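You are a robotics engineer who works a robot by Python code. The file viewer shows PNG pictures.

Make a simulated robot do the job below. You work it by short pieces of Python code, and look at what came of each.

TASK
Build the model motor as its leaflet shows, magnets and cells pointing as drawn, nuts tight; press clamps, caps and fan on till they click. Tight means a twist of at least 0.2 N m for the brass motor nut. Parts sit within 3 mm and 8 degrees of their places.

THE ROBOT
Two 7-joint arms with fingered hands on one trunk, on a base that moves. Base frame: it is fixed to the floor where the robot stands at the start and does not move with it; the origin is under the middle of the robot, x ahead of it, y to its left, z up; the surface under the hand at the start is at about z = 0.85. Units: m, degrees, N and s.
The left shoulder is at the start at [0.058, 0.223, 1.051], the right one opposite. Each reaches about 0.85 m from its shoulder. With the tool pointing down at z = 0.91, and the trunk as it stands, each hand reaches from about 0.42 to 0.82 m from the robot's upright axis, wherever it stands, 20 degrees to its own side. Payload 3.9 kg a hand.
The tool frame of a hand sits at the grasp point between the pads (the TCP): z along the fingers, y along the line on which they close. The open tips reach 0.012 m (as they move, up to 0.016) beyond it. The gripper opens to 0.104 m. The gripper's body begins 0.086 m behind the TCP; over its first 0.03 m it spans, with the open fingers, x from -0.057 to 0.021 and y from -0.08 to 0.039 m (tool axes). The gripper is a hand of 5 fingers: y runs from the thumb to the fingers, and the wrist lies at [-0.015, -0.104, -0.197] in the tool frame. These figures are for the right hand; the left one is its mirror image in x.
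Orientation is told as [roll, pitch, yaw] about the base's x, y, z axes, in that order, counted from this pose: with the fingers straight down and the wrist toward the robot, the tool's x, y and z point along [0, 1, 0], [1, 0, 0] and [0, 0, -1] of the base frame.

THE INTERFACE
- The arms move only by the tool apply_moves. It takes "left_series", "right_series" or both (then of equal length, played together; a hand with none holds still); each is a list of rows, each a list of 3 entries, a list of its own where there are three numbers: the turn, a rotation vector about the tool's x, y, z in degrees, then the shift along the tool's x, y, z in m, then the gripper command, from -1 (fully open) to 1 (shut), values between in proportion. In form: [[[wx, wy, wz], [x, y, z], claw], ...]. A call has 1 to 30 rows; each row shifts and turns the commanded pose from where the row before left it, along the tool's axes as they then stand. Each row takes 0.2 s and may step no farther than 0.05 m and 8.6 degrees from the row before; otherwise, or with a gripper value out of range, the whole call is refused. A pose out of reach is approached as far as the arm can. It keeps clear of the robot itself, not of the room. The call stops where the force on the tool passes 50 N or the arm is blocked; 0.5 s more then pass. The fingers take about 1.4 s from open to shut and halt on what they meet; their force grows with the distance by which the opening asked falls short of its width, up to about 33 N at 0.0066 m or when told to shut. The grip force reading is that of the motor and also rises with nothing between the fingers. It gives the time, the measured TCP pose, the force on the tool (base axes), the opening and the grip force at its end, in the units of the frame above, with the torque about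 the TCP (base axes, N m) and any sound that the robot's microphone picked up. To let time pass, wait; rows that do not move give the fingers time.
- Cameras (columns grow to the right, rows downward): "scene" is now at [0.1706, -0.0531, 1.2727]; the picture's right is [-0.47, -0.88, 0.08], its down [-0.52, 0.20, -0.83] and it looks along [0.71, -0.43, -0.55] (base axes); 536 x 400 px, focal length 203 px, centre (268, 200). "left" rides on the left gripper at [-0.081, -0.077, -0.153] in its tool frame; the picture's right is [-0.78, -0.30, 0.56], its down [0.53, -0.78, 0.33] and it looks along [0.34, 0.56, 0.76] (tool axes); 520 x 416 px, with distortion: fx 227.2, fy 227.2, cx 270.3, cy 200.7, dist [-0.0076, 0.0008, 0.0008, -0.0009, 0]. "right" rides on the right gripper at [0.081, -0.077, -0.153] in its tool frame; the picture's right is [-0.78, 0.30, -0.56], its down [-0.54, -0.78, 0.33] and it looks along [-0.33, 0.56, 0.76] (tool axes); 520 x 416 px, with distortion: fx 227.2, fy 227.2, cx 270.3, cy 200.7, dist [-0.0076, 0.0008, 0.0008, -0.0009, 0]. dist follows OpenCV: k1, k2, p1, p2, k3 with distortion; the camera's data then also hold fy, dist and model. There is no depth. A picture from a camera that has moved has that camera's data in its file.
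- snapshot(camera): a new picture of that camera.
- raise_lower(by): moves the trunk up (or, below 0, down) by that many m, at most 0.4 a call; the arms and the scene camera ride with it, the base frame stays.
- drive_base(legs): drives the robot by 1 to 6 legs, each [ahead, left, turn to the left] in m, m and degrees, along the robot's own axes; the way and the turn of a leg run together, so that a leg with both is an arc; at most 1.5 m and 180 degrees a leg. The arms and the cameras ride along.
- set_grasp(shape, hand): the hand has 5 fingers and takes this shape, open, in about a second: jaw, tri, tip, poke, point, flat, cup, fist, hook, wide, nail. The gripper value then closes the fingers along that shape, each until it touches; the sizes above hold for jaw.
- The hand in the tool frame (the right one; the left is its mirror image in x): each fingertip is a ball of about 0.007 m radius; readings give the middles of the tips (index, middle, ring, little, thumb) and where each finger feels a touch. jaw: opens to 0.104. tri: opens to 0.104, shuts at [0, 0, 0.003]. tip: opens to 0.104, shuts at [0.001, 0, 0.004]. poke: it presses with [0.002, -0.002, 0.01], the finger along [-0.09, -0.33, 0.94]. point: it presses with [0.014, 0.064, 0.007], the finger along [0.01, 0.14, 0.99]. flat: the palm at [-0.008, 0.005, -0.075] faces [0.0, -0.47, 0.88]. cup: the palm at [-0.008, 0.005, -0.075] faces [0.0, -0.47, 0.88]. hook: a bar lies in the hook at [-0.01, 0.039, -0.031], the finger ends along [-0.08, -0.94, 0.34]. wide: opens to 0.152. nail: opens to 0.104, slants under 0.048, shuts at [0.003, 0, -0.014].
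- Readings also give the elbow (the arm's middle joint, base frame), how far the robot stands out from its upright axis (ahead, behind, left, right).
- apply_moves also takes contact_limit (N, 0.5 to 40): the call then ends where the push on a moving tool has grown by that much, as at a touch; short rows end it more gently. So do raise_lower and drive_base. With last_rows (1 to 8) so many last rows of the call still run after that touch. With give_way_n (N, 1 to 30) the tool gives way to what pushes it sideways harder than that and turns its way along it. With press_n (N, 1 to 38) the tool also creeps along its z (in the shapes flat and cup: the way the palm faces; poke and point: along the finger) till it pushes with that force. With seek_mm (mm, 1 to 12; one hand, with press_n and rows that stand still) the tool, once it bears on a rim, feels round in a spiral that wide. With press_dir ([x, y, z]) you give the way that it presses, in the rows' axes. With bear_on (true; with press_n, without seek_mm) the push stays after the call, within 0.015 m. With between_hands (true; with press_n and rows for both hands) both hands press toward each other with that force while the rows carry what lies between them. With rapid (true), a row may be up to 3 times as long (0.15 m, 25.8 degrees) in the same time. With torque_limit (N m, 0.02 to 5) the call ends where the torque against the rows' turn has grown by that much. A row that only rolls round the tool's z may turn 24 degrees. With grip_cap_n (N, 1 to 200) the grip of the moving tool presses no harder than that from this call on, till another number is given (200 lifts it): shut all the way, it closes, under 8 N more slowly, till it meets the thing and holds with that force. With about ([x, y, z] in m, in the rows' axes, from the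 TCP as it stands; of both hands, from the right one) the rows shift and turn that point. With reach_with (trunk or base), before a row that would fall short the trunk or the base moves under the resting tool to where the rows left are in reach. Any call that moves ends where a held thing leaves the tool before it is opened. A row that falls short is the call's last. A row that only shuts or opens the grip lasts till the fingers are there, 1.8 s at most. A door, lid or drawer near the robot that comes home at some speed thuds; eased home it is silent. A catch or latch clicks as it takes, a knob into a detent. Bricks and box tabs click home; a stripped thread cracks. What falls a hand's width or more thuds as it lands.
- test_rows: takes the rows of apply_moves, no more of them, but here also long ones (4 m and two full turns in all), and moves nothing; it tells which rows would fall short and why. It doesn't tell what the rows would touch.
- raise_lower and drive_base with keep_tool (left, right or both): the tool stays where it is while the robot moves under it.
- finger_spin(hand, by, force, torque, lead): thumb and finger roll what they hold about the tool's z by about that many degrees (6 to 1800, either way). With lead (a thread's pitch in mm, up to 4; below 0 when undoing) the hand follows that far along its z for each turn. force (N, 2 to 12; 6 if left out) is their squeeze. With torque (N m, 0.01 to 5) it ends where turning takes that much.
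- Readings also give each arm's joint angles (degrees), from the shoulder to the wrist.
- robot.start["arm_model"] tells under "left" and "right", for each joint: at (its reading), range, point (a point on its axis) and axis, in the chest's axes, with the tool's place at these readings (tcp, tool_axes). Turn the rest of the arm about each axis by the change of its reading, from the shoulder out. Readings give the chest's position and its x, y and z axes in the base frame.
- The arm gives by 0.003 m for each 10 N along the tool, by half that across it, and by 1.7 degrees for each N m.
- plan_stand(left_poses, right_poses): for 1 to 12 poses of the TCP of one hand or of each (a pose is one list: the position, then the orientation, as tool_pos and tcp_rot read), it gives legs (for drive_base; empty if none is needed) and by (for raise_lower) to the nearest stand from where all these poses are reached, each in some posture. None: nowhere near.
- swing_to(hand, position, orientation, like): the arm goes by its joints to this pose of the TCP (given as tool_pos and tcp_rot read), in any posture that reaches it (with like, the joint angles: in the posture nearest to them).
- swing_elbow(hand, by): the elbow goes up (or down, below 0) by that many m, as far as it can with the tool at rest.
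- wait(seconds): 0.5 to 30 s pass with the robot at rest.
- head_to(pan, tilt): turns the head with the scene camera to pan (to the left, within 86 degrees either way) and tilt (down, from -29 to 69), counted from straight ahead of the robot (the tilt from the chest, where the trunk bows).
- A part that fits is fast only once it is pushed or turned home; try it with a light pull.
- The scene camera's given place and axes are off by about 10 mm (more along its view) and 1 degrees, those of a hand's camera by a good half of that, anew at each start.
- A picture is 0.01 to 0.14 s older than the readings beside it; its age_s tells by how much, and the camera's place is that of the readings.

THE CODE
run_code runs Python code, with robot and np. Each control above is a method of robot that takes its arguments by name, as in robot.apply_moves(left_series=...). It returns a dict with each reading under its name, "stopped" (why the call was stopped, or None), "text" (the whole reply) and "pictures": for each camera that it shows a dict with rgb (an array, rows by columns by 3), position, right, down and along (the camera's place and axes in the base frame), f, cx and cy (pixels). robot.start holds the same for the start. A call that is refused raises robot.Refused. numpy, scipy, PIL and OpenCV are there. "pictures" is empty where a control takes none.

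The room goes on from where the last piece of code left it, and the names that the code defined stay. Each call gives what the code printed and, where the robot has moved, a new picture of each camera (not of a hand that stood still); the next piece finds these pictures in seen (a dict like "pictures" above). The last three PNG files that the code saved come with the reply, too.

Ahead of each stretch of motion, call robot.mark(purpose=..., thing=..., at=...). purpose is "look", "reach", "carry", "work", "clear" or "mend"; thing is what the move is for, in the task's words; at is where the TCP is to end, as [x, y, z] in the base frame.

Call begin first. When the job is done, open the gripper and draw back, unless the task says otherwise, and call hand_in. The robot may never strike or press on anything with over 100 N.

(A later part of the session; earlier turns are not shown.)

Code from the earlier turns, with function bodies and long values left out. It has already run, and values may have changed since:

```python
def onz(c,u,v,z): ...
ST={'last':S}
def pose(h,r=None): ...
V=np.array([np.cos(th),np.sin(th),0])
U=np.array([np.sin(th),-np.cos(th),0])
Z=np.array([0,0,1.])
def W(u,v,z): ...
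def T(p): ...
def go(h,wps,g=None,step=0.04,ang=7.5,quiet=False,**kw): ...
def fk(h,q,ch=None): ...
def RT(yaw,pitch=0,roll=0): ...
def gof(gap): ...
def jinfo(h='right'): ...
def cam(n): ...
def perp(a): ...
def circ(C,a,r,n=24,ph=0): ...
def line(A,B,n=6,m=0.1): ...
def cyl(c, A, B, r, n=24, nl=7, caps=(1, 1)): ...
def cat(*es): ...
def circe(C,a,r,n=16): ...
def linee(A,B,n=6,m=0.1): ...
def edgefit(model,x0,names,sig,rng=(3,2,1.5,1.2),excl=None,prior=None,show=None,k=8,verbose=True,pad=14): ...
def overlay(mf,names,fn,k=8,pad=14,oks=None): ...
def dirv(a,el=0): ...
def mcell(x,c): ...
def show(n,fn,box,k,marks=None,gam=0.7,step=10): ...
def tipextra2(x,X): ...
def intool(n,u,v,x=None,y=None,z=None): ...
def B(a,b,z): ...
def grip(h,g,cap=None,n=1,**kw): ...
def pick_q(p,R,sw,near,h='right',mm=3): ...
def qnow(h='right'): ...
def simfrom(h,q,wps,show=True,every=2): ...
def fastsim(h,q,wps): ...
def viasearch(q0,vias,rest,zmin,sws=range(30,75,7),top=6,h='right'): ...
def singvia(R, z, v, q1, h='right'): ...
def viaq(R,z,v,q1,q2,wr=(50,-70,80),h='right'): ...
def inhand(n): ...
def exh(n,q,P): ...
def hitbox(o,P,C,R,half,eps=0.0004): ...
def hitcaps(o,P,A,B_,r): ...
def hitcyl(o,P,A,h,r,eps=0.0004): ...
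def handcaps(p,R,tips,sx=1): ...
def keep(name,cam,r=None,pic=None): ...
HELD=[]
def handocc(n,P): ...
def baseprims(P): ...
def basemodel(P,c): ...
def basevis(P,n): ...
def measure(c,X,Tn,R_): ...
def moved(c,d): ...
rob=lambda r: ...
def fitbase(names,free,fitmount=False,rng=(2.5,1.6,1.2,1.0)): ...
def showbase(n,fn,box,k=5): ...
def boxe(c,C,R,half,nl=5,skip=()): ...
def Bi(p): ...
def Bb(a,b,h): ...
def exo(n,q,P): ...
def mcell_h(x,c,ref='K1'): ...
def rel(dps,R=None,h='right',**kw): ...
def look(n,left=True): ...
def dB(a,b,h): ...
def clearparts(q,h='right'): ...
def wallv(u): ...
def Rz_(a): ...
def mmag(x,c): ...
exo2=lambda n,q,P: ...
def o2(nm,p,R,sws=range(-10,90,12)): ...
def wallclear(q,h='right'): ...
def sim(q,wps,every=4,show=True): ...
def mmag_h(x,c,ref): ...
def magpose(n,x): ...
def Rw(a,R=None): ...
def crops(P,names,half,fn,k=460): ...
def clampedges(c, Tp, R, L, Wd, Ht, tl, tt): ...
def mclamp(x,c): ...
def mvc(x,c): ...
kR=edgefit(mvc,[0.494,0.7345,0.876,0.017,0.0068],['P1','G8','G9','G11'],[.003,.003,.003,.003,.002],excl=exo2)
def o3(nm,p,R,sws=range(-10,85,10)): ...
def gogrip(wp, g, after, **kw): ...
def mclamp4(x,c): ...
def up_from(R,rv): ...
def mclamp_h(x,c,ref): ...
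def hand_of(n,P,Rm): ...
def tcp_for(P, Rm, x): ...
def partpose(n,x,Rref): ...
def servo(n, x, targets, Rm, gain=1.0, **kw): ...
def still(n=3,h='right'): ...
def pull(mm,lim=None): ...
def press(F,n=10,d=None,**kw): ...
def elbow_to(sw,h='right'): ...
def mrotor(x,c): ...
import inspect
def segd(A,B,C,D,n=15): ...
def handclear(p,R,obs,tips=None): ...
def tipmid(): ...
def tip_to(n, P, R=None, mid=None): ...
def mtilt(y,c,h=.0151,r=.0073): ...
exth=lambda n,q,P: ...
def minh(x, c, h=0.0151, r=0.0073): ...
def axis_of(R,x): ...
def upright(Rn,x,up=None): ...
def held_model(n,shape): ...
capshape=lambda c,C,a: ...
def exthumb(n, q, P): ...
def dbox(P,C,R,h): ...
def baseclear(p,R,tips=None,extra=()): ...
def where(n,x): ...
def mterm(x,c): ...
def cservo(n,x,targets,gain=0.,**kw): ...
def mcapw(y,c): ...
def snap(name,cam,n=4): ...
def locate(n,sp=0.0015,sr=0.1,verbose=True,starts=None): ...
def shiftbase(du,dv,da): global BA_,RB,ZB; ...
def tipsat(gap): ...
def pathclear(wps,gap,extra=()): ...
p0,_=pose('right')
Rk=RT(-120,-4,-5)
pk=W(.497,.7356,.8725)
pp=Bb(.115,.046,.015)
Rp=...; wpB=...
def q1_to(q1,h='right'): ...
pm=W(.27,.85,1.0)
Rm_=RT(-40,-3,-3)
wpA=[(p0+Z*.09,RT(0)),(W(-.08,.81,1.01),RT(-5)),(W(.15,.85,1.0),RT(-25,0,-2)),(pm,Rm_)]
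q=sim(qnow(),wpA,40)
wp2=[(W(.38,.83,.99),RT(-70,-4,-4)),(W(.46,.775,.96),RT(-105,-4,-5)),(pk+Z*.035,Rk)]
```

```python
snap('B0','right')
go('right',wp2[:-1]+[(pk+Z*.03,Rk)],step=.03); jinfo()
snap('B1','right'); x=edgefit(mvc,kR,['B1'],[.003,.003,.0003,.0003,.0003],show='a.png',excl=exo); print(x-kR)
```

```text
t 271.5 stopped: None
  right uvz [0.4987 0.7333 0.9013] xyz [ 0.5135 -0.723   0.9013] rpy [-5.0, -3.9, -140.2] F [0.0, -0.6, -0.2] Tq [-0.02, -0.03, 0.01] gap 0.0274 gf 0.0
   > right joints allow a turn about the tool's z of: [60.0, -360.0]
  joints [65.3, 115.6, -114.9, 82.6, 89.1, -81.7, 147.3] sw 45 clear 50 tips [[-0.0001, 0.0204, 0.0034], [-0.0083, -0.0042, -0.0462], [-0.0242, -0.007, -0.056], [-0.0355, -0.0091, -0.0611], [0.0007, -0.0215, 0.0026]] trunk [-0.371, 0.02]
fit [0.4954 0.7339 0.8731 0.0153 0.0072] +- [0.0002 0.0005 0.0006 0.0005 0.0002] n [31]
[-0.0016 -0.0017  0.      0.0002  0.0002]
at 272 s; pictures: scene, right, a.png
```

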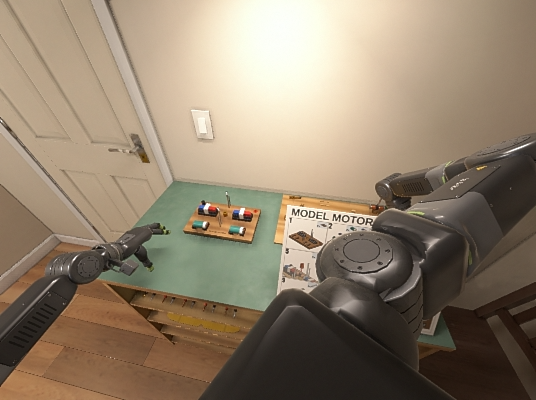

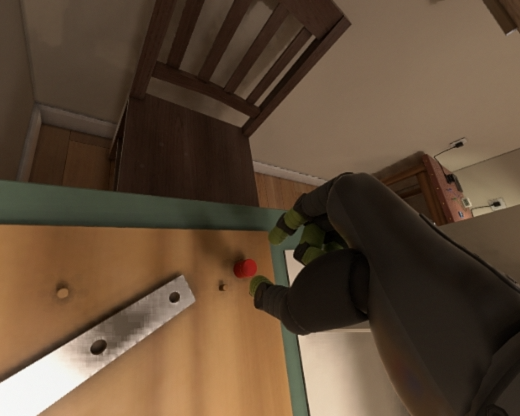

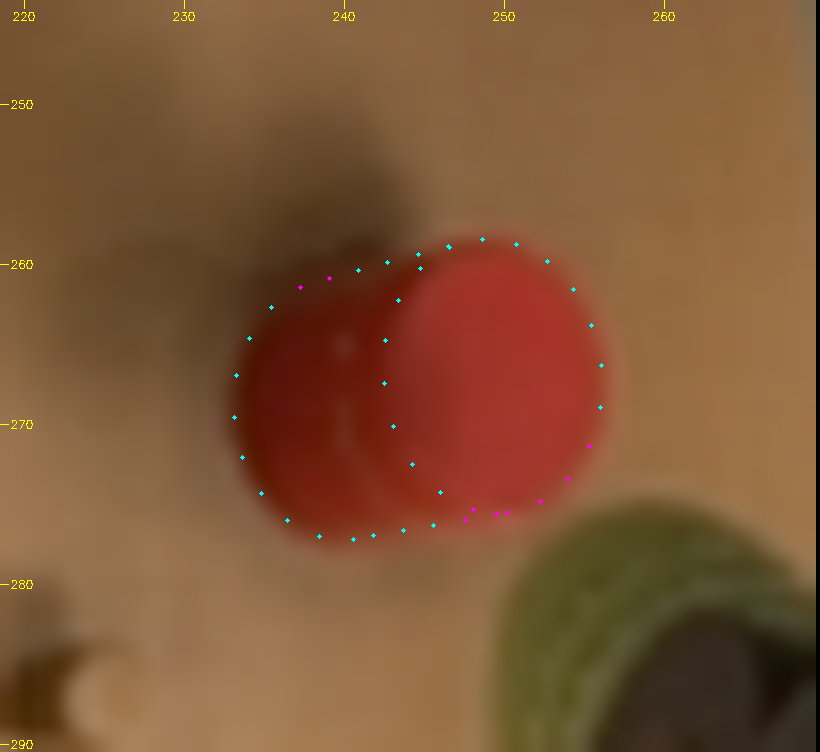

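```python
c=cam('B1'); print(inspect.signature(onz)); pg=T(onz(c,219.5,287,.8585)); print(pg, T(onz(c,225.5,287,.866)))
kx=x; mid0=np.array([.0007,-.001,.0033]); p1=tip_to('B1',W(x[0],x[1],.869),mid=mid0); R=pose('right')[1]
cl=handclear(p1,R,{'peg':(W(pg[0],pg[1],.858),W(pg[0],pg[1],.866),.003)}); print(cl)
if cl['peg'][0]>3:
    go('right',[(p1+Z*.012,R),(p1,R)],step=.009,contact_limit=3)
    snap('B2','right'); x=edgefit(mvc,kx,['B2'],[.003,.003,.0003,.0003,.0003],excl=exo); c=cam('B2')
    print('cap in tool',(1e3*c['R'].T@(W(x[0],x[1],.869)-c['p'])).round(1),'mid',(1e3*tipmid()).round(1)); show('B2','a.png',(210,190,330,320),7)
```

```text
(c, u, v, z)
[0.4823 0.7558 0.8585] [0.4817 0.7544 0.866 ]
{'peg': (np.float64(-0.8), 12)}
at 272 s; pictures: none, as the robot has not moved
```

```python
Rk=RT(-106,-4,-5); p1=tip_to('B1',W(kx[0],kx[1],.869),Rk,mid=mid0)
PG={'peg':(W(.482,.755,.858),W(.482,.755,.866),.003)}
print(handclear(p1,Rk,PG,tipsat(.023))); sim(qnow(),[(p1,Rk)],show=False)
go('right',[(p1+Z*.014,Rk)],g=gof(.0235),step=.009,ang=4); go('right',[(p1,Rk)],step=.005,contact_limit=3); jinfo()
snap('B2','right'); x=edgefit(mvc,kx,['B2'],[.003,.003,.0003,.0003,.0003],excl=exo); c=cam('B2')
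print('cap in tool',(1e3*c['R'].T@(W(x[0],x[1],.869)-c['p'])).round(1),'mid',(1e3*tipmid()).round(1)); show('B2','a.png',(210,190,330,320),7)
```

```text
{'peg': (np.float64(3.9), 12)}
   err 0.0002 min leaf 29 wall 126 margin 25 end [  64  114 -119   87   81  -73  145] sw 40
t 272.8 stopped: None
  right uvz [0.4971 0.7342 0.886 ] xyz [ 0.5149 -0.7218  0.886 ] rpy [-4.9, -4.2, -126.4] F [0.1, 0.4, -0.4] Tq [-0.01, 0.05, 0.0] gap 0.0221 gf 0.1
   > right joints allow a turn about the tool's z of: [80.0, -360.0]
t 274.1 stopped: None
  right uvz [0.4956 0.7336 0.8732] xyz [ 0.5149 -0.7202  0.8732] rpy [-5.2, -3.7, -126.4] F [-0.3, -0.1, 0.5] Tq [0.0, 0.0, 0.0] gap 0.0224 gf 0.0
   > right joints allow a turn about the tool's z of: [80.0, -360.0]
  joints [63.4, 114.0, -118.8, 87.9, 81.4, -72.8, 145.3] sw 39 clear 29 tips [[0.0002, 0.0186, 0.0037], [-0.008, -0.0038, -0.0467], [-0.0251, -0.0075, -0.0545], [-0.0363, -0.0085, -0.0623], [0.0002, -0.0198, 0.0034]] trunk [-0.371, 0.02]
fit [0.4975 0.7357 0.8731 0.0154 0.0073] +- [0.0003 0.0005 0.0006 0.0005 0.0001] n [36]
cap in tool [2.9 1.  4. ] mid [ 0.2 -0.6  3.6]
at 274 s; pictures: scene, right, a.png
```

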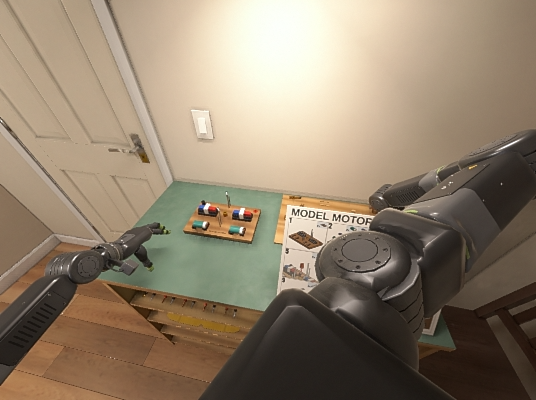

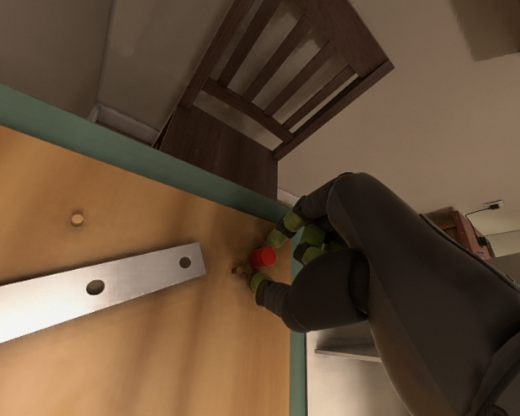

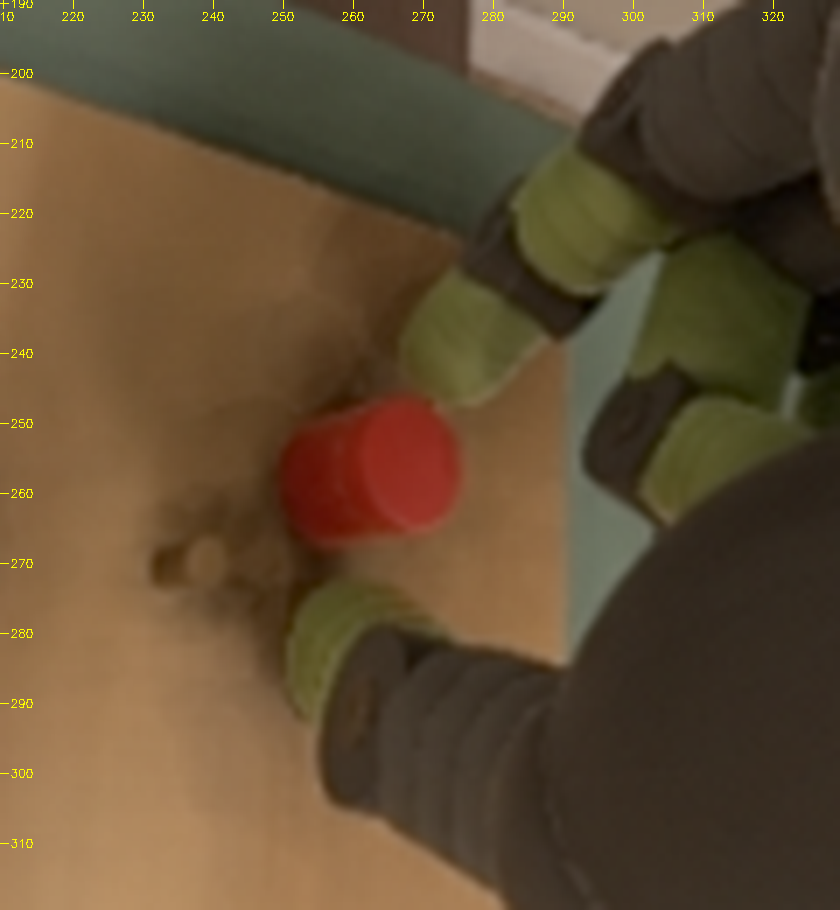

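```python
p,R=pose('right'); go('right',[(p+R@np.array([.0019,.0018,.0006]),R)],grip_cap_n=7); grip('right',1)
snap('B3','right'); c=cam('B3'); al=c['R'].T@Z
x0=np.r_[c['R'].T@(W(x[0],x[1],.858)-c['p']),np.degrees(np.arcsin(al[1])),-np.degrees(np.arcsin(al[0]))]
xk=edgefit(held_model('B3',capshape),x0,['B3'],[.002,.002,.0005,3,3],excl=exthumb,show='a.png',pad=20); print(x0)
```

```text
t 274.6 stopped: None
  right uvz [0.4978 0.7336 0.872 ] xyz [ 0.5141 -0.7223  0.872 ] rpy [-5.2, -3.7, -126.4] F [-0.4, 0.2, 0.0] Tq [-0.02, 0.0, 0.0] gap 0.0224 gf 0.0
   > right joints allow a turn about the tool's z of: [70.0, -360.0]
t 276.0 stopped: None
  right uvz [0.4978 0.7336 0.872 ] xyz [ 0.5141 -0.7223  0.872 ] rpy [-5.2, -3.7, -126.4] F [-0.3, 1.0, 0.7] Tq [-0.02, 0.0, 0.04] gap 0.0118 gf 7.2
   > left_mean force: [-0.17, -0.25, 0.17]
   > right_mean force: [0.04, -0.03, 0.05]
   > right_touch: [[0.0012, 0.0066, 0.0036], -, -, -, [0.0022, -0.0077, 0.0023]]
   > right joints allow a turn about the tool's z of: [70.0, -360.0]
  tips [[0.0006, 0.0111, 0.0037], [-0.0088, -0.003, -0.0523], [-0.0251, -0.007, -0.06], [-0.0365, -0.0071, -0.0656], [0.0002, -0.0142, 0.003]]
fit [ 0.0035 -0.0015  0.0135  3.8212  5.0193] +- [0.0006 0.0006 0.0009 3.0348 2.6199] n [29]
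[ 0.0031 -0.0018  0.0137  3.7     5.1891]
at 276 s; pictures: scene, right, a.png
```

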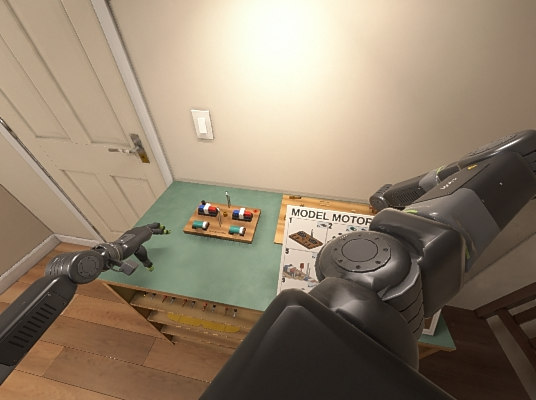

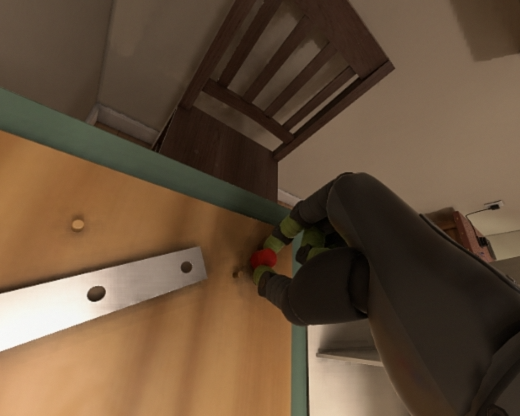

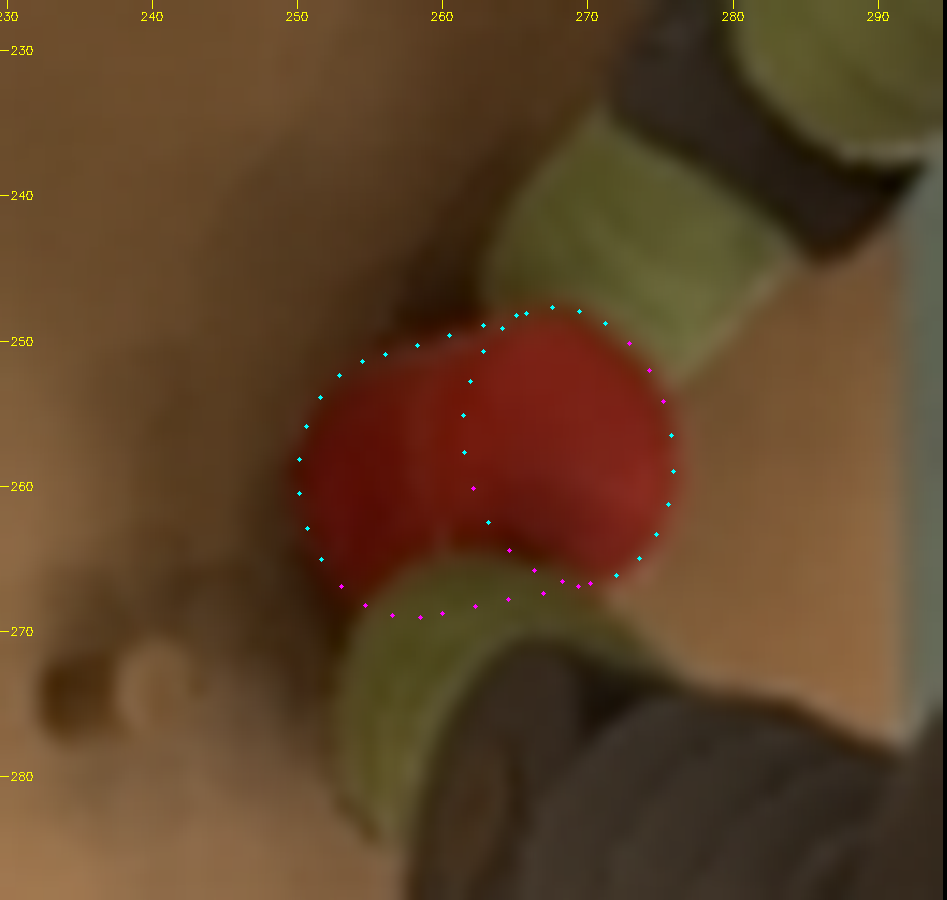

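```python
robot.mark(purpose='carry',thing='red cap',at=pp.tolist())
HELD[:]=[(xk[:3],xk[:3]+np.array([0,0,-.015]),.008)]
p,R=pose('right'); Rp=upright(RT(60,-4,-5),xk); ph=Bb(.115,.046,.022)-Rp@xk[:3]
wpB=[(p+Z*.05+V*.005,R),(W(.44,.80,.98),RT(-85,-4,-5)),(W(.3,.85,.99),RT(-50,-4,-5)),(W(.1,.85,.99),RT(10,-4,-5)),(ph+Z*.075+U*.01,RT(52,-4,-5)),(ph+Z*.025,Rp)]
sim(qnow(),wpB+[(pp,Rp)],40)
rel([Z*.012],step=.012); r=go('right',wpB); go('right',[(ph,Rp)],step=.01); jinfo()
look('B4'); xk=edgefit(held_model('B4',capshape),xk,['B4','B4l'],[.0015,.0015,.0015,4,4],excl=exthumb,show='a.png',pad=25); where('B4',xk)
tR=edgefit(mterm,[.115,.046,.011,.0025,.001,.009],['B4'],[.002,.002,.001,.0005,.0005,.001],excl=exo2,show='b.png',pad=12); print((1e3*tR).round(2))
```

```text
[-0.049  0.821  0.888] yaw   60 [ 51  82 -77  92  53 -28  35] sw 74 leaf 43 wall 124
   err 0.0000 min leaf 36 wall 96 margin 28 end [ 51  82 -77  92  53 -28  35] sw 74
t 276.9 stopped: None
  right uvz [0.498  0.7359 0.8842] xyz [ 0.5161 -0.7233  0.8842] rpy [-5.2, -3.7, -126.4] F [-0.2, -0.4, 0.3] Tq [0.02, -0.04, 0.0] gap 0.0117 gf 7.1
   > right_touch: [[0.0027, 0.007, 0.0034], -, -, -, [0.0018, -0.0082, 0.003]]
   > right joints allow a turn about the tool's z of: [70.0, -360.0]
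t 282.9 stopped: None
  right uvz [-0.049   0.8235  0.9327] xyz [ 0.7889 -0.2411  0.9327] rpy [-5.0, -3.8, 39.9] F [-0.2, 1.1, 0.1] Tq [-0.01, 0.01, 0.01] gap 0.0118 gf 7.0
   > right_touch: [[0.0016, 0.0066, 0.0044], -, -, -, [0.002, -0.0082, 0.0028]]
   > right joints allow a turn about the tool's z of: [170.0, 0.0]
t 284.2 stopped: None
  right uvz [-0.0475  0.8236  0.9086] xyz [ 0.7885 -0.2426  0.9086] rpy [-5.3, -3.9, 39.2] F [0.3, 0.7, 0.2] Tq [-0.02, 0.0, 0.0] gap 0.0118 gf 7.3
   > right_touch: [[0.0016, 0.0068, 0.0041], -, -, -, [0.0019, -0.0083, 0.0039]]
   > right joints allow a turn about the tool's z of: [170.0, 0.0]
  joints [52.0, 83.3, -77.2, 94.6, 53.7, -29.7, 34.9] sw 75 clear 53 tips [[0.0006, 0.0111, 0.0037], [-0.0076, -0.0033, -0.0583], [-0.0251, -0.0042, -0.0655], [-0.0376, -0.0054, -0.0707], [0.0009, -0.0126, 0.0031]] trunk [-0.375, 0.016]
  locate B4 rot [-0.06  0.02  0.2 ] shift mm [-2.07  0.17 -0.16] n 305 score 212 med|r| 0.23
  locate B4l rot [-0.05  0.04  0.1 ] shift mm [-0.82  1.02  0.14] n 299 score 214 med|r| 0.18
fit [ 0.0044 -0.0023  0.0126  5.8226  5.4701] +- [0.0004 0.0004 0.0003 1.6966 1.3006] n [29, 29]
  part base at [114.   44.8  22.6] mm; leans (a,b) [-1.6  1.1]
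fit [0.1151 0.045  0.0106 0.0022 0.0005 0.0088] +- [0.0001 0.0003 0.0007 0.0002 0.0005 0.0001] n [57]
[115.14  44.98  10.62   2.21   0.47   8.82]
at 284 s; pictures: scene, right, a.png, b.png
```

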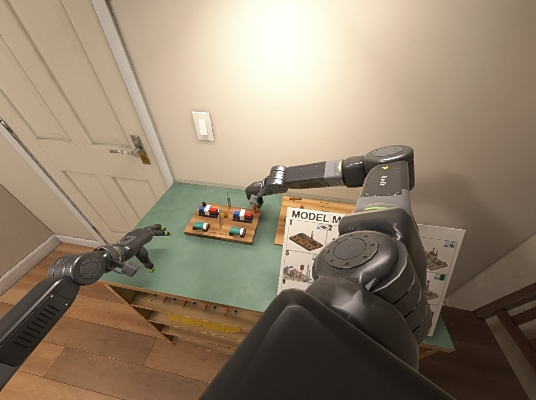

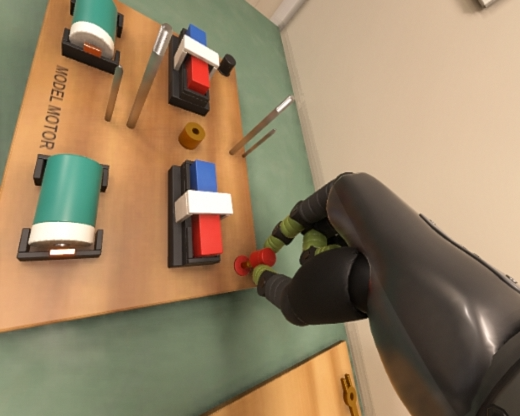

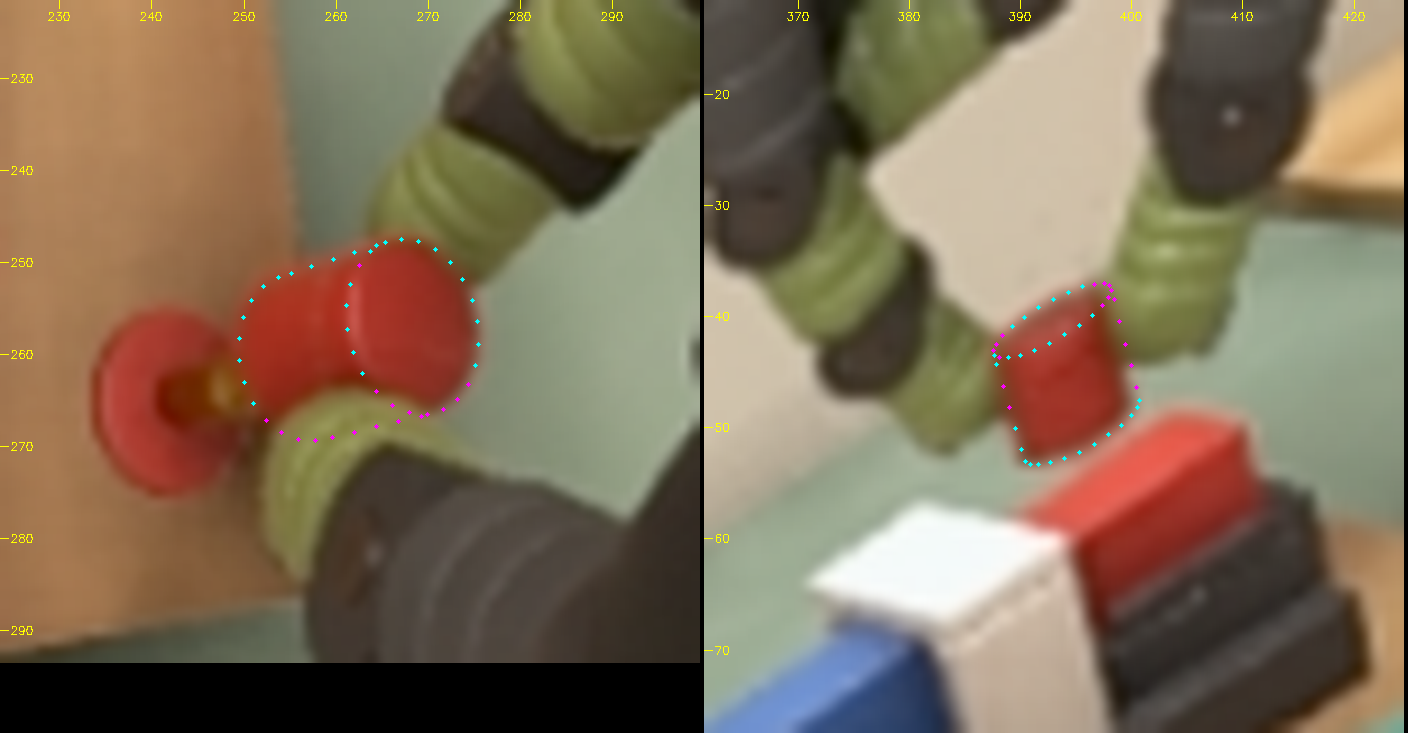

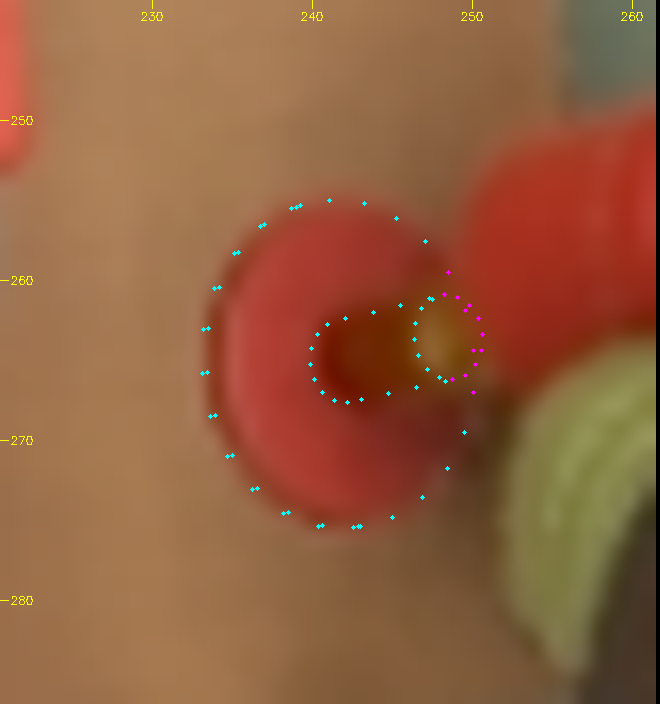

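```python
tr=(.1151,.0454)
cservo('B4',xk,[Bb(*tr,.0135)],gain=.7,step=.004,contact_limit=2.5)
look('B5'); xk=edgefit(held_model('B5',capshape),xk,['B5','B5l'],[.0007,.0007,.0007,2,2],excl=lambda n,q,P:exthumb(n,q,P)|(np.array([Bi(p)[2]<.018 for p in P])&n.endswith('l')),show='a.png',pad=25); C=where('B5',xk)
```

```text
t 285.4 stopped: None
  right uvz [-0.0466  0.8239  0.8989] xyz [ 0.7885 -0.2435  0.8989] rpy [-5.2, -5.1, 39.2] F [-0.4, -0.4, 1.1] Tq [-0.03, 0.0, 0.01] gap 0.0117 gf 7.2
   > right_touch: [[0.0029, 0.0074, 0.0045], -, -, -, [0.002, -0.008, 0.0036]]
   > right joints allow a turn about the tool's z of: [170.0, 0.0]
  locate B5 rot [-0.05 -0.04  0.16] shift mm [-1.51  1.83  0.25] n 291 score 199 med|r| 0.24
  locate B5l rot [-0.03  0.03  0.11] shift mm [-0.74  1.    0.1 ] n 297 score 212 med|r| 0.17
fit [ 0.0041 -0.0023  0.0129  6.3225  5.6639] +- [0.0004 0.0004 0.0004 1.836  1.2339] n [30, 15]
  part base at [115.3  47.2  13. ] mm; leans (a,b) [-0.8  1. ]
at 285 s; pictures: scene, right, a.png
```

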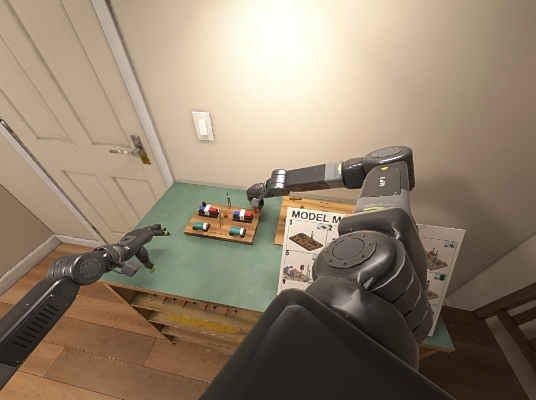

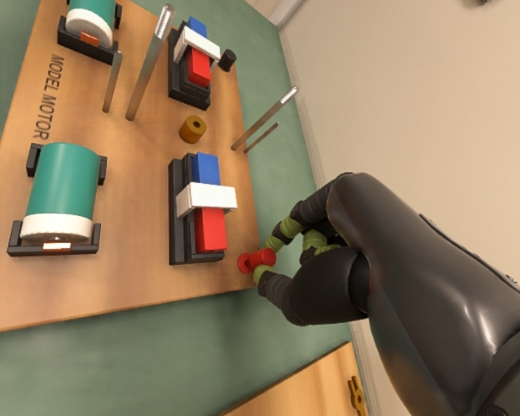

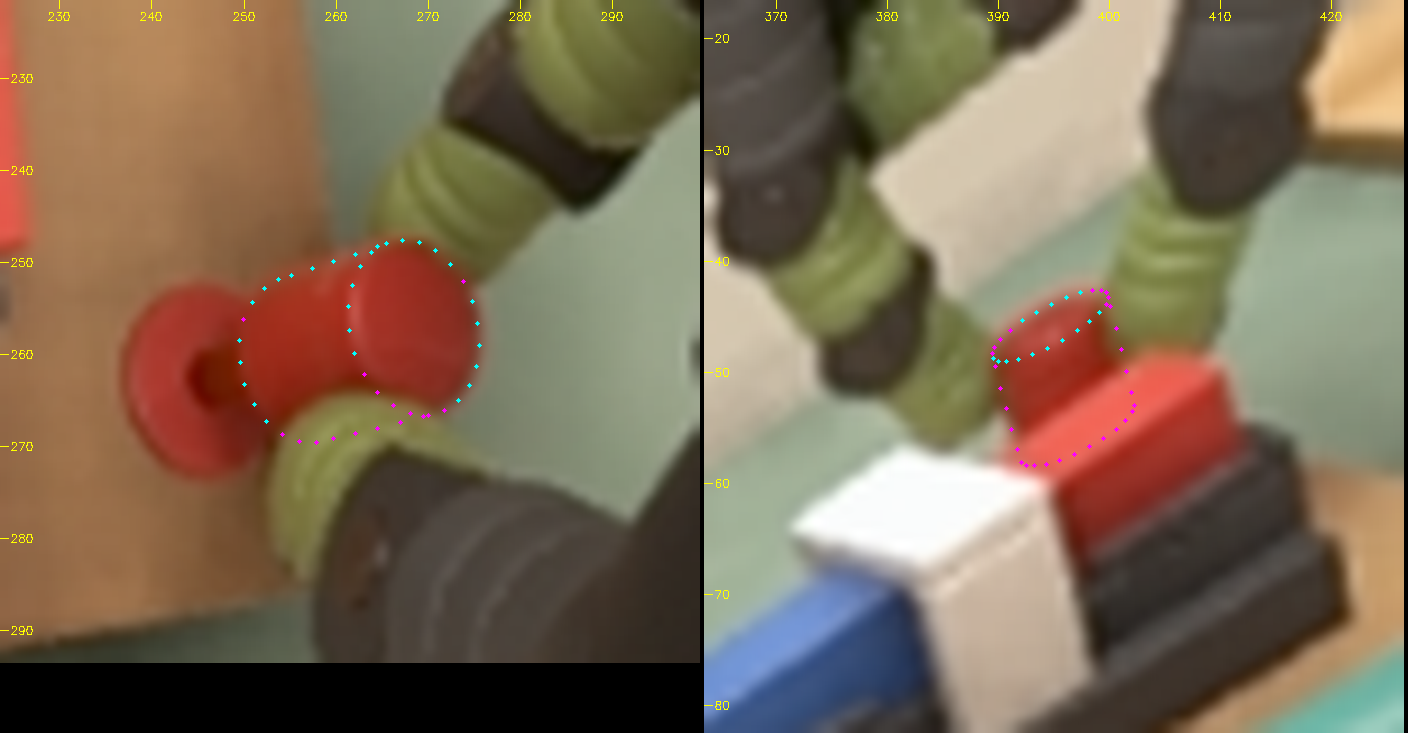

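```python
r=cservo('B5',xk,[Bb(*tr,.013),Bb(*tr,.012),Bb(*tr,-.001)],step=.002,contact_limit=4)
look('B6',False); xk=edgefit(held_model('B6',capshape),xk,['B6'],[.0005,.0005,.0005,2,2],excl=exthumb,show='a.png',pad=25); C=where('B6',xk)
```

```text
t 287.6 stopped: None
  right uvz [-0.0484  0.8213  0.8883] xyz [ 0.7867 -0.2409  0.8883] rpy [-5.2, -5.1, 39.4] F [1.3, -0.9, 2.0] Tq [0.02, -0.03, 0.0] gap 0.0118 gf 7.5
   > right_touch: [[0.0017, 0.0068, 0.0029], -, -, -, [0.0013, -0.0085, 0.0015]]
   > right joints allow a turn about the tool's z of: [180.0, 0.0]
  locate B6 rot [-0.03 -0.06  0.05] shift mm [-0.18  1.25 -1.22] n 264 score 186 med|r| 0.24
fit [ 0.0048 -0.0026  0.0133  3.1056  4.9812] +- [0.0004 0.0005 0.0009 2.1747 1.5847] n [23]
  part base at [114.7  43.3   0.4] mm; leans (a,b) [ 1.6 -1.3]
at 288 s; pictures: scene, right, a.png
```

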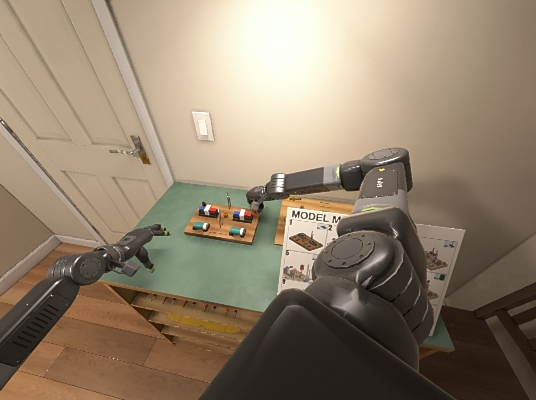

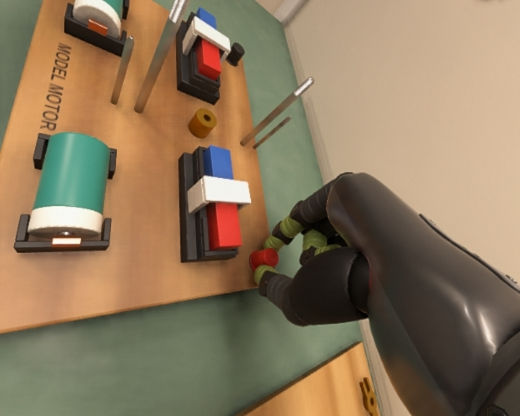

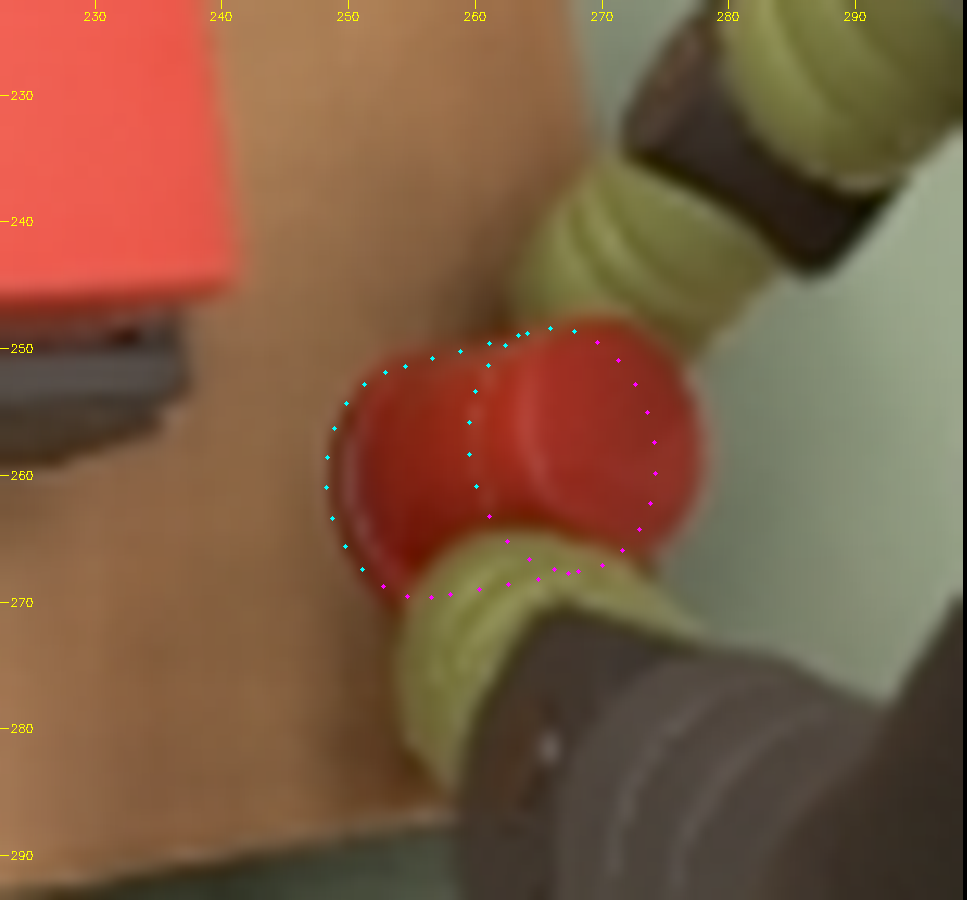

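```python
HELD[:]=[]; robot.mark(purpose='work',thing='red cap',at=Bb(.115,.046,.027).tolist())
grip('right',gof(.023))
snap('B7','right'); locate('B7'); y=edgefit(mcapw,[*tr,.003,0,0],['B7'],[.0003,.0003,.002,1.,1.],excl=exthumb,show='a.png',pad=25)
Rq=RT(60,7,-5); p,R=pose('right'); IDX=np.array([.0021,.0021,.0044])
p1=tip_to('B7',Bb(tr[0]+.001,tr[1],.033),Rq,mid=IDX)
go('right',[(p+Z*.024,R)],step=.012); go('right',[(p1,Rq)],g=1,step=.004,grip_cap_n=6); r=grip('right',1)
look('B8'); c=cam('B8'); t=np.array(r['right_fingertips']); print((1e3*Bi(c['p']+c['R']@t[0])).round(1),(1e3*Bi(c['p']+c['R']@t[4])).round(1))
show('B8l','b.png',(360,10,440,80),10)
```

```text
t 289.2 stopped: None
  right uvz [-0.0464  0.8218  0.8855] xyz [ 0.7864 -0.243   0.8855] rpy [-5.2, -5.1, 39.4] F [-0.2, 0.1, 0.3] Tq [-0.02, 0.02, 0.0] gap 0.0249 gf 0.1
   > left_mean force: [0.17, 0.19, -0.01]
   > right_mean force: [0.25, -0.13, 0.57]
   > right_touch: [-, -, -, -, [0.0038, -0.0227, 0.0125]]
   > right joints allow a turn about the tool's z of: [180.0, 0.0]
  tips [[0.0004, 0.0194, 0.0042], [-0.009, -0.0056, -0.0502], [-0.0257, -0.0066, -0.0574], [-0.0361, -0.0082, -0.0626], [-0.0007, -0.0189, 0.0022]]
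  locate B7 rot [-0.03 -0.05  0.05] shift mm [-2.25  0.86 -0.18] n 272 score 187 med|r| 0.23
fit [ 0.1151  0.0452  0.0024 -0.7427 -0.0083] +- [0.0003 0.0006 0.0007 1.4517 1.3448] n [38]
t 290.4 stopped: None
  right uvz [-0.0477  0.8214  0.91  ] xyz [ 0.7865 -0.2416  0.91  ] rpy [-5.2, -5.1, 39.4] F [0.5, -0.5, -0.4] Tq [0.05, -0.02, 0.03] gap 0.0228 gf 0.0
   > right joints allow a turn about the tool's z of: [170.0, 0.0]
t 291.7 stopped: None
  right uvz [-0.0437  0.8214  0.9101] xyz [ 0.7851 -0.2453  0.9101] rpy [-5.1, 6.8, 39.9] F [1.5, 0.6, -0.2] Tq [-0.01, 0.01, -0.03] gap 0.0 gf 6.3
   > right joints allow a turn about the tool's z of: [160.0, -90.0]
t 292.5 stopped: None
  right uvz [-0.0439  0.8213  0.91  ] xyz [ 0.7851 -0.2451  0.91  ] rpy [-5.1, 6.7, 39.8] F [-0.3, 0.0, 0.3] Tq [-0.03, 0.02, -0.01] gap 0.0 gf 6.5
   > left_mean force: [0.13, -0.01, 0.07]
   > right_mean force: [-0.16, 0.22, 0.22]
   > right joints allow a turn about the tool's z of: [160.0, -90.0]
  tips [[0.0024, 0.0032, 0.004], [-0.0073, -0.0031, -0.0543], [-0.0245, -0.0069, -0.0619], [-0.0364, -0.0065, -0.0679], [0.0, -0.0071, 0.0033]]
  locate B8 rot [-0.03 -0.01  0.12] shift mm [-0.33  0.52 -0.05] n 297 score 210 med|r| 0.21
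  locate B8l rot [-0.05  0.03  0.09] shift mm [-0.78  1.04  0.14] n 302 score 214 med|r| 0.18
[116.3  45.9  32.7] [126.2  42.7  34.8]
at 294 s; pictures: scene, right, a.png, b.png
```

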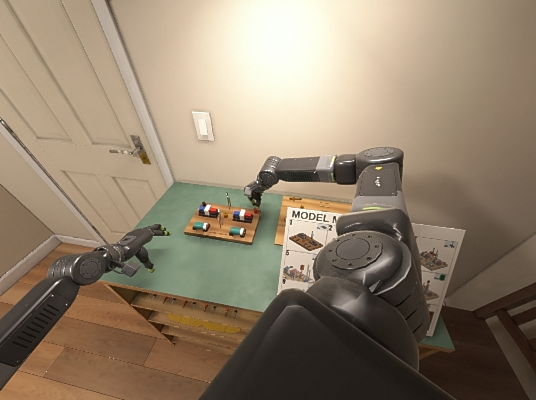

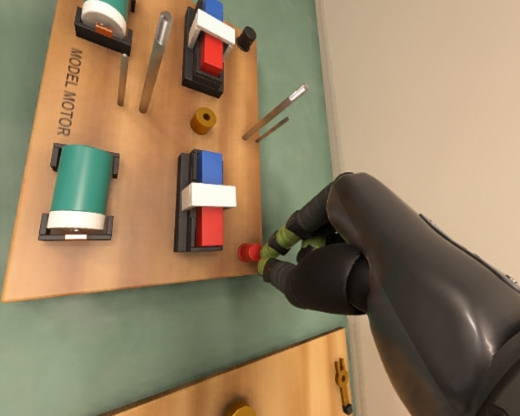

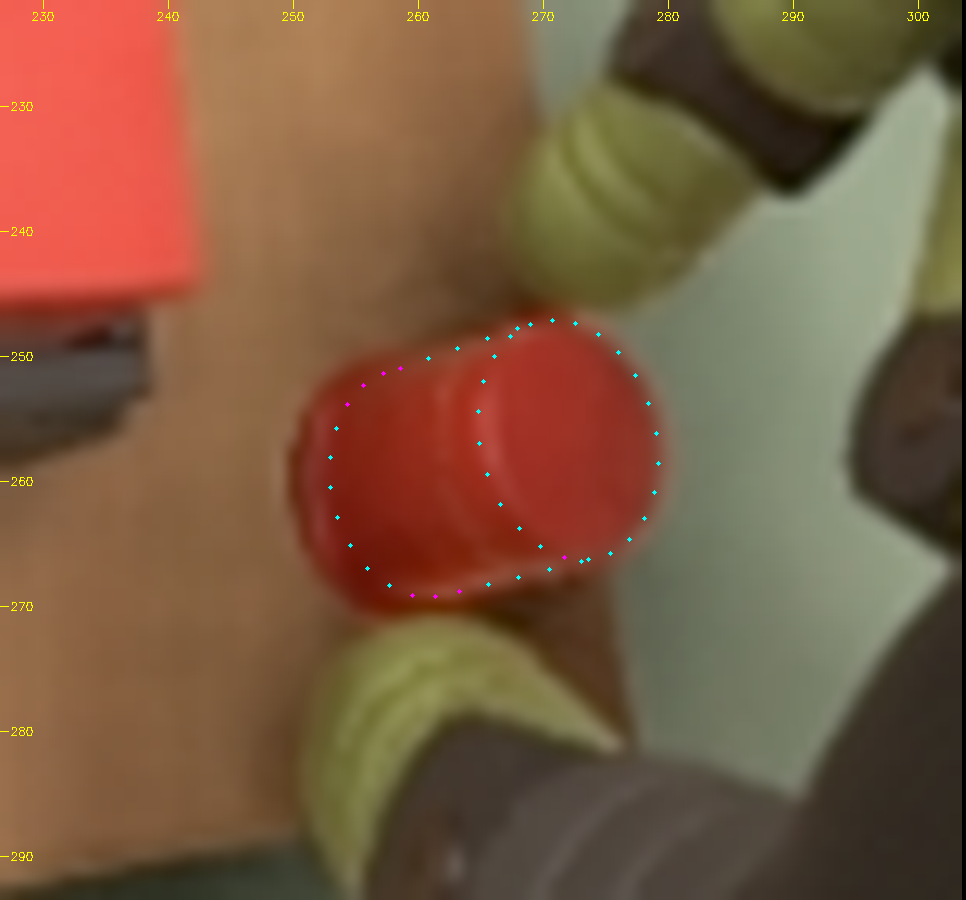

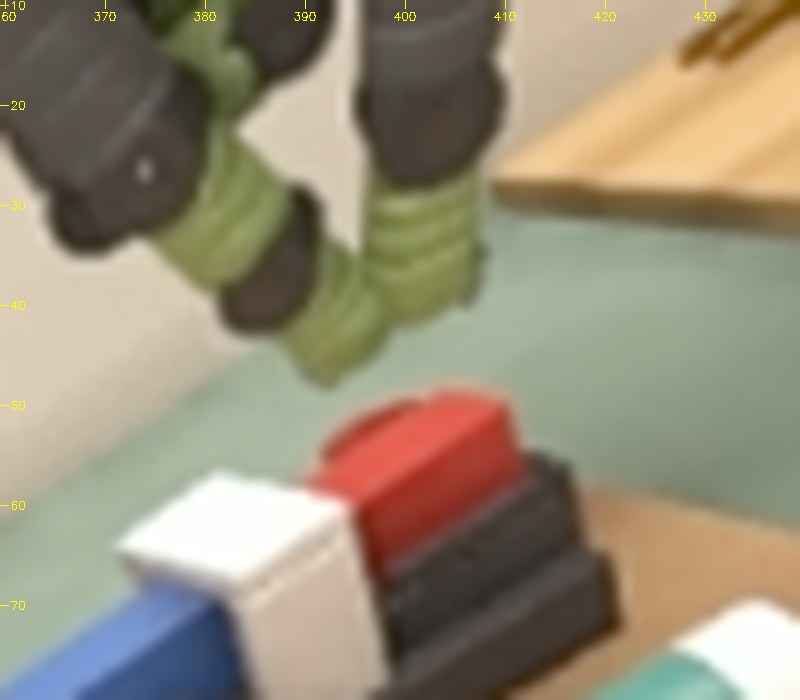

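```python
r=rel([dB(1.5,0,-4),dB(1.5,0,-16)],step=.003,contact_limit=4)
r=press(20,9); c=None
snap('B9','right'); locate('B9'); c=cam('B9'); t=np.array(r['right_fingertips']); print((1e3*Bi(c['p']+c['R']@t[0])).round(1))
```

```text
t 295.2 stopped: stopped in row 6 (right hand): the force on the tool changed by as much as was asked; the commanded pose now lies on the row's line, as far along as the tool got
  right uvz [-0.0415  0.8209  0.9043] xyz [ 0.7839 -0.2472  0.9043] rpy [-5.1, 6.7, 39.8] F [-0.3, 0.2, -0.2] Tq [-0.02, 0.04, -0.01] gap 0.0 gf 5.8
   > right joints allow a turn about the tool's z of: [160.0, -90.0]
   > heard: snap
   > stopped in row 6 (right hand): the force on the tool changed by as much as was asked; the commanded pose now lies on the row's line, as far along as the tool got
t 297.6 stopped: None
  right uvz [-0.0444  0.824   0.901 ] xyz [ 0.7878 -0.2456  0.901 ] rpy [-5.0, 5.8, 39.5] F [3.7, -1.5, 20.6] Tq [0.07, 0.0, -0.03] gap 0.0 gf 6.3
   > left_mean force: [-0.01, -0.15, -0.01]
   > right_mean force: [2.05, -0.57, 16.1]
   > right_touch: [[0.0043, 0.0025, 0.0089], -, -, -, -]
   > right joints allow a turn about the tool's z of: [160.0, -90.0]
  locate B9 rot [-0.01 -0.02  0.11] shift mm [-1.22  0.49 -0.54] n 290 score 198 med|r| 0.23
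[117.9  46.6  24.9]
at 298 s; pictures: scene, right
```

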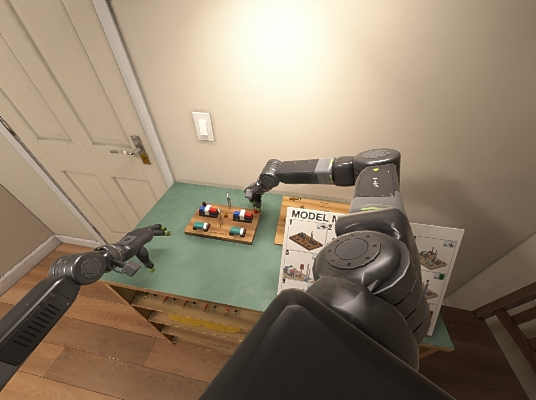

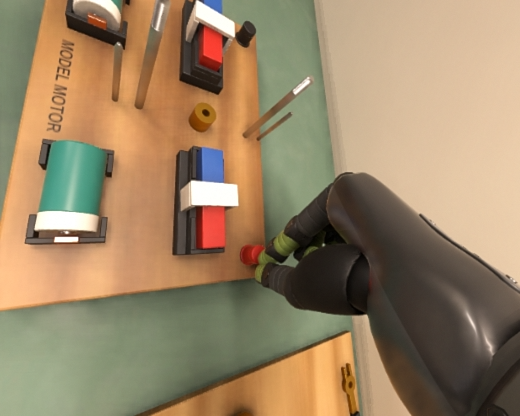

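```python
rel([Z*.022],step=.011)
snap('B10','right'); locate('B10'); Rc=RT(60,-3,-6); mid0=np.array([.0007,-.001,.0035])
p1=tip_to('B10',Bb(*tr,.0125),Rc,mid=mid0)
go('right',[(p1+Z*.02,Rc)],g=gof(.025),step=.003,ang=2); go('right',[(p1,Rc)],step=.007)
look('B11',False); y=edgefit(mcapw,[*tr,.002,0,0],['B11'],[.0003,.0003,.002,1.,1.],excl=exthumb,show='a.png',pad=25)
c=cam('B11'); e=c['R'].T@(Bb(y[0],y[1],.0122)-c['p']); print('cap in tool',(1e3*e).round(1),ST['last']['right_fingertips'])
```

```text
t 301.6 stopped: None
  right uvz [-0.0422  0.821   0.9106] xyz [ 0.7842 -0.2466  0.9106] rpy [-5.0, 7.0, 39.4] F [0.4, 0.0, -0.7] Tq [0.05, 0.0, 0.01] gap 0.0 gf 5.7
   > right joints allow a turn about the tool's z of: [160.0, -90.0]
  locate B10 rot [-0.03 -0.02  0.14] shift mm [-1.09  0.91  0.33] n 289 score 209 med|r| 0.23
t 305.3 stopped: None
  right uvz [-0.0488  0.8215  0.9097] xyz [ 0.787  -0.2406  0.9097] rpy [-6.1, -3.1, 39.6] F [0.6, 0.8, 0.3] Tq [0.01, 0.01, -0.02] gap 0.0238 gf 0.0
   > right joints allow a turn about the tool's z of: [170.0, 0.0]
t 306.6 stopped: None
  right uvz [-0.0478  0.819   0.887 ] xyz [ 0.7843 -0.2407  0.887 ] rpy [-6.1, -3.1, 39.7] F [0.3, 0.1, -0.2] Tq [-0.02, 0.01, -0.04] gap 0.0238 gf 0.0
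   > right joints allow a turn about the tool's z of: [180.0, 0.0]
  locate B11 rot [-0.06 -0.03  0.18] shift mm [-0.54  1.29  0.07] n 272 score 187 med|r| 0.23
fit [ 0.1152  0.0451  0.0024 -1.0545 -0.4147] +- [0.0002 0.0006 0.0007 1.2577 1.4179] n [43]
cap in tool [0.2 0.4 2.2] [[-0.0004, 0.0178, 0.0039], [-0.0076, -0.0041, -0.0467], [-0.0253, -0.007, -0.0569], [-0.0362, -0.0096, -0.0621], [-0.0005, -0.0201, 0.0026]]
at 307 s; pictures: scene, right, a.png
```

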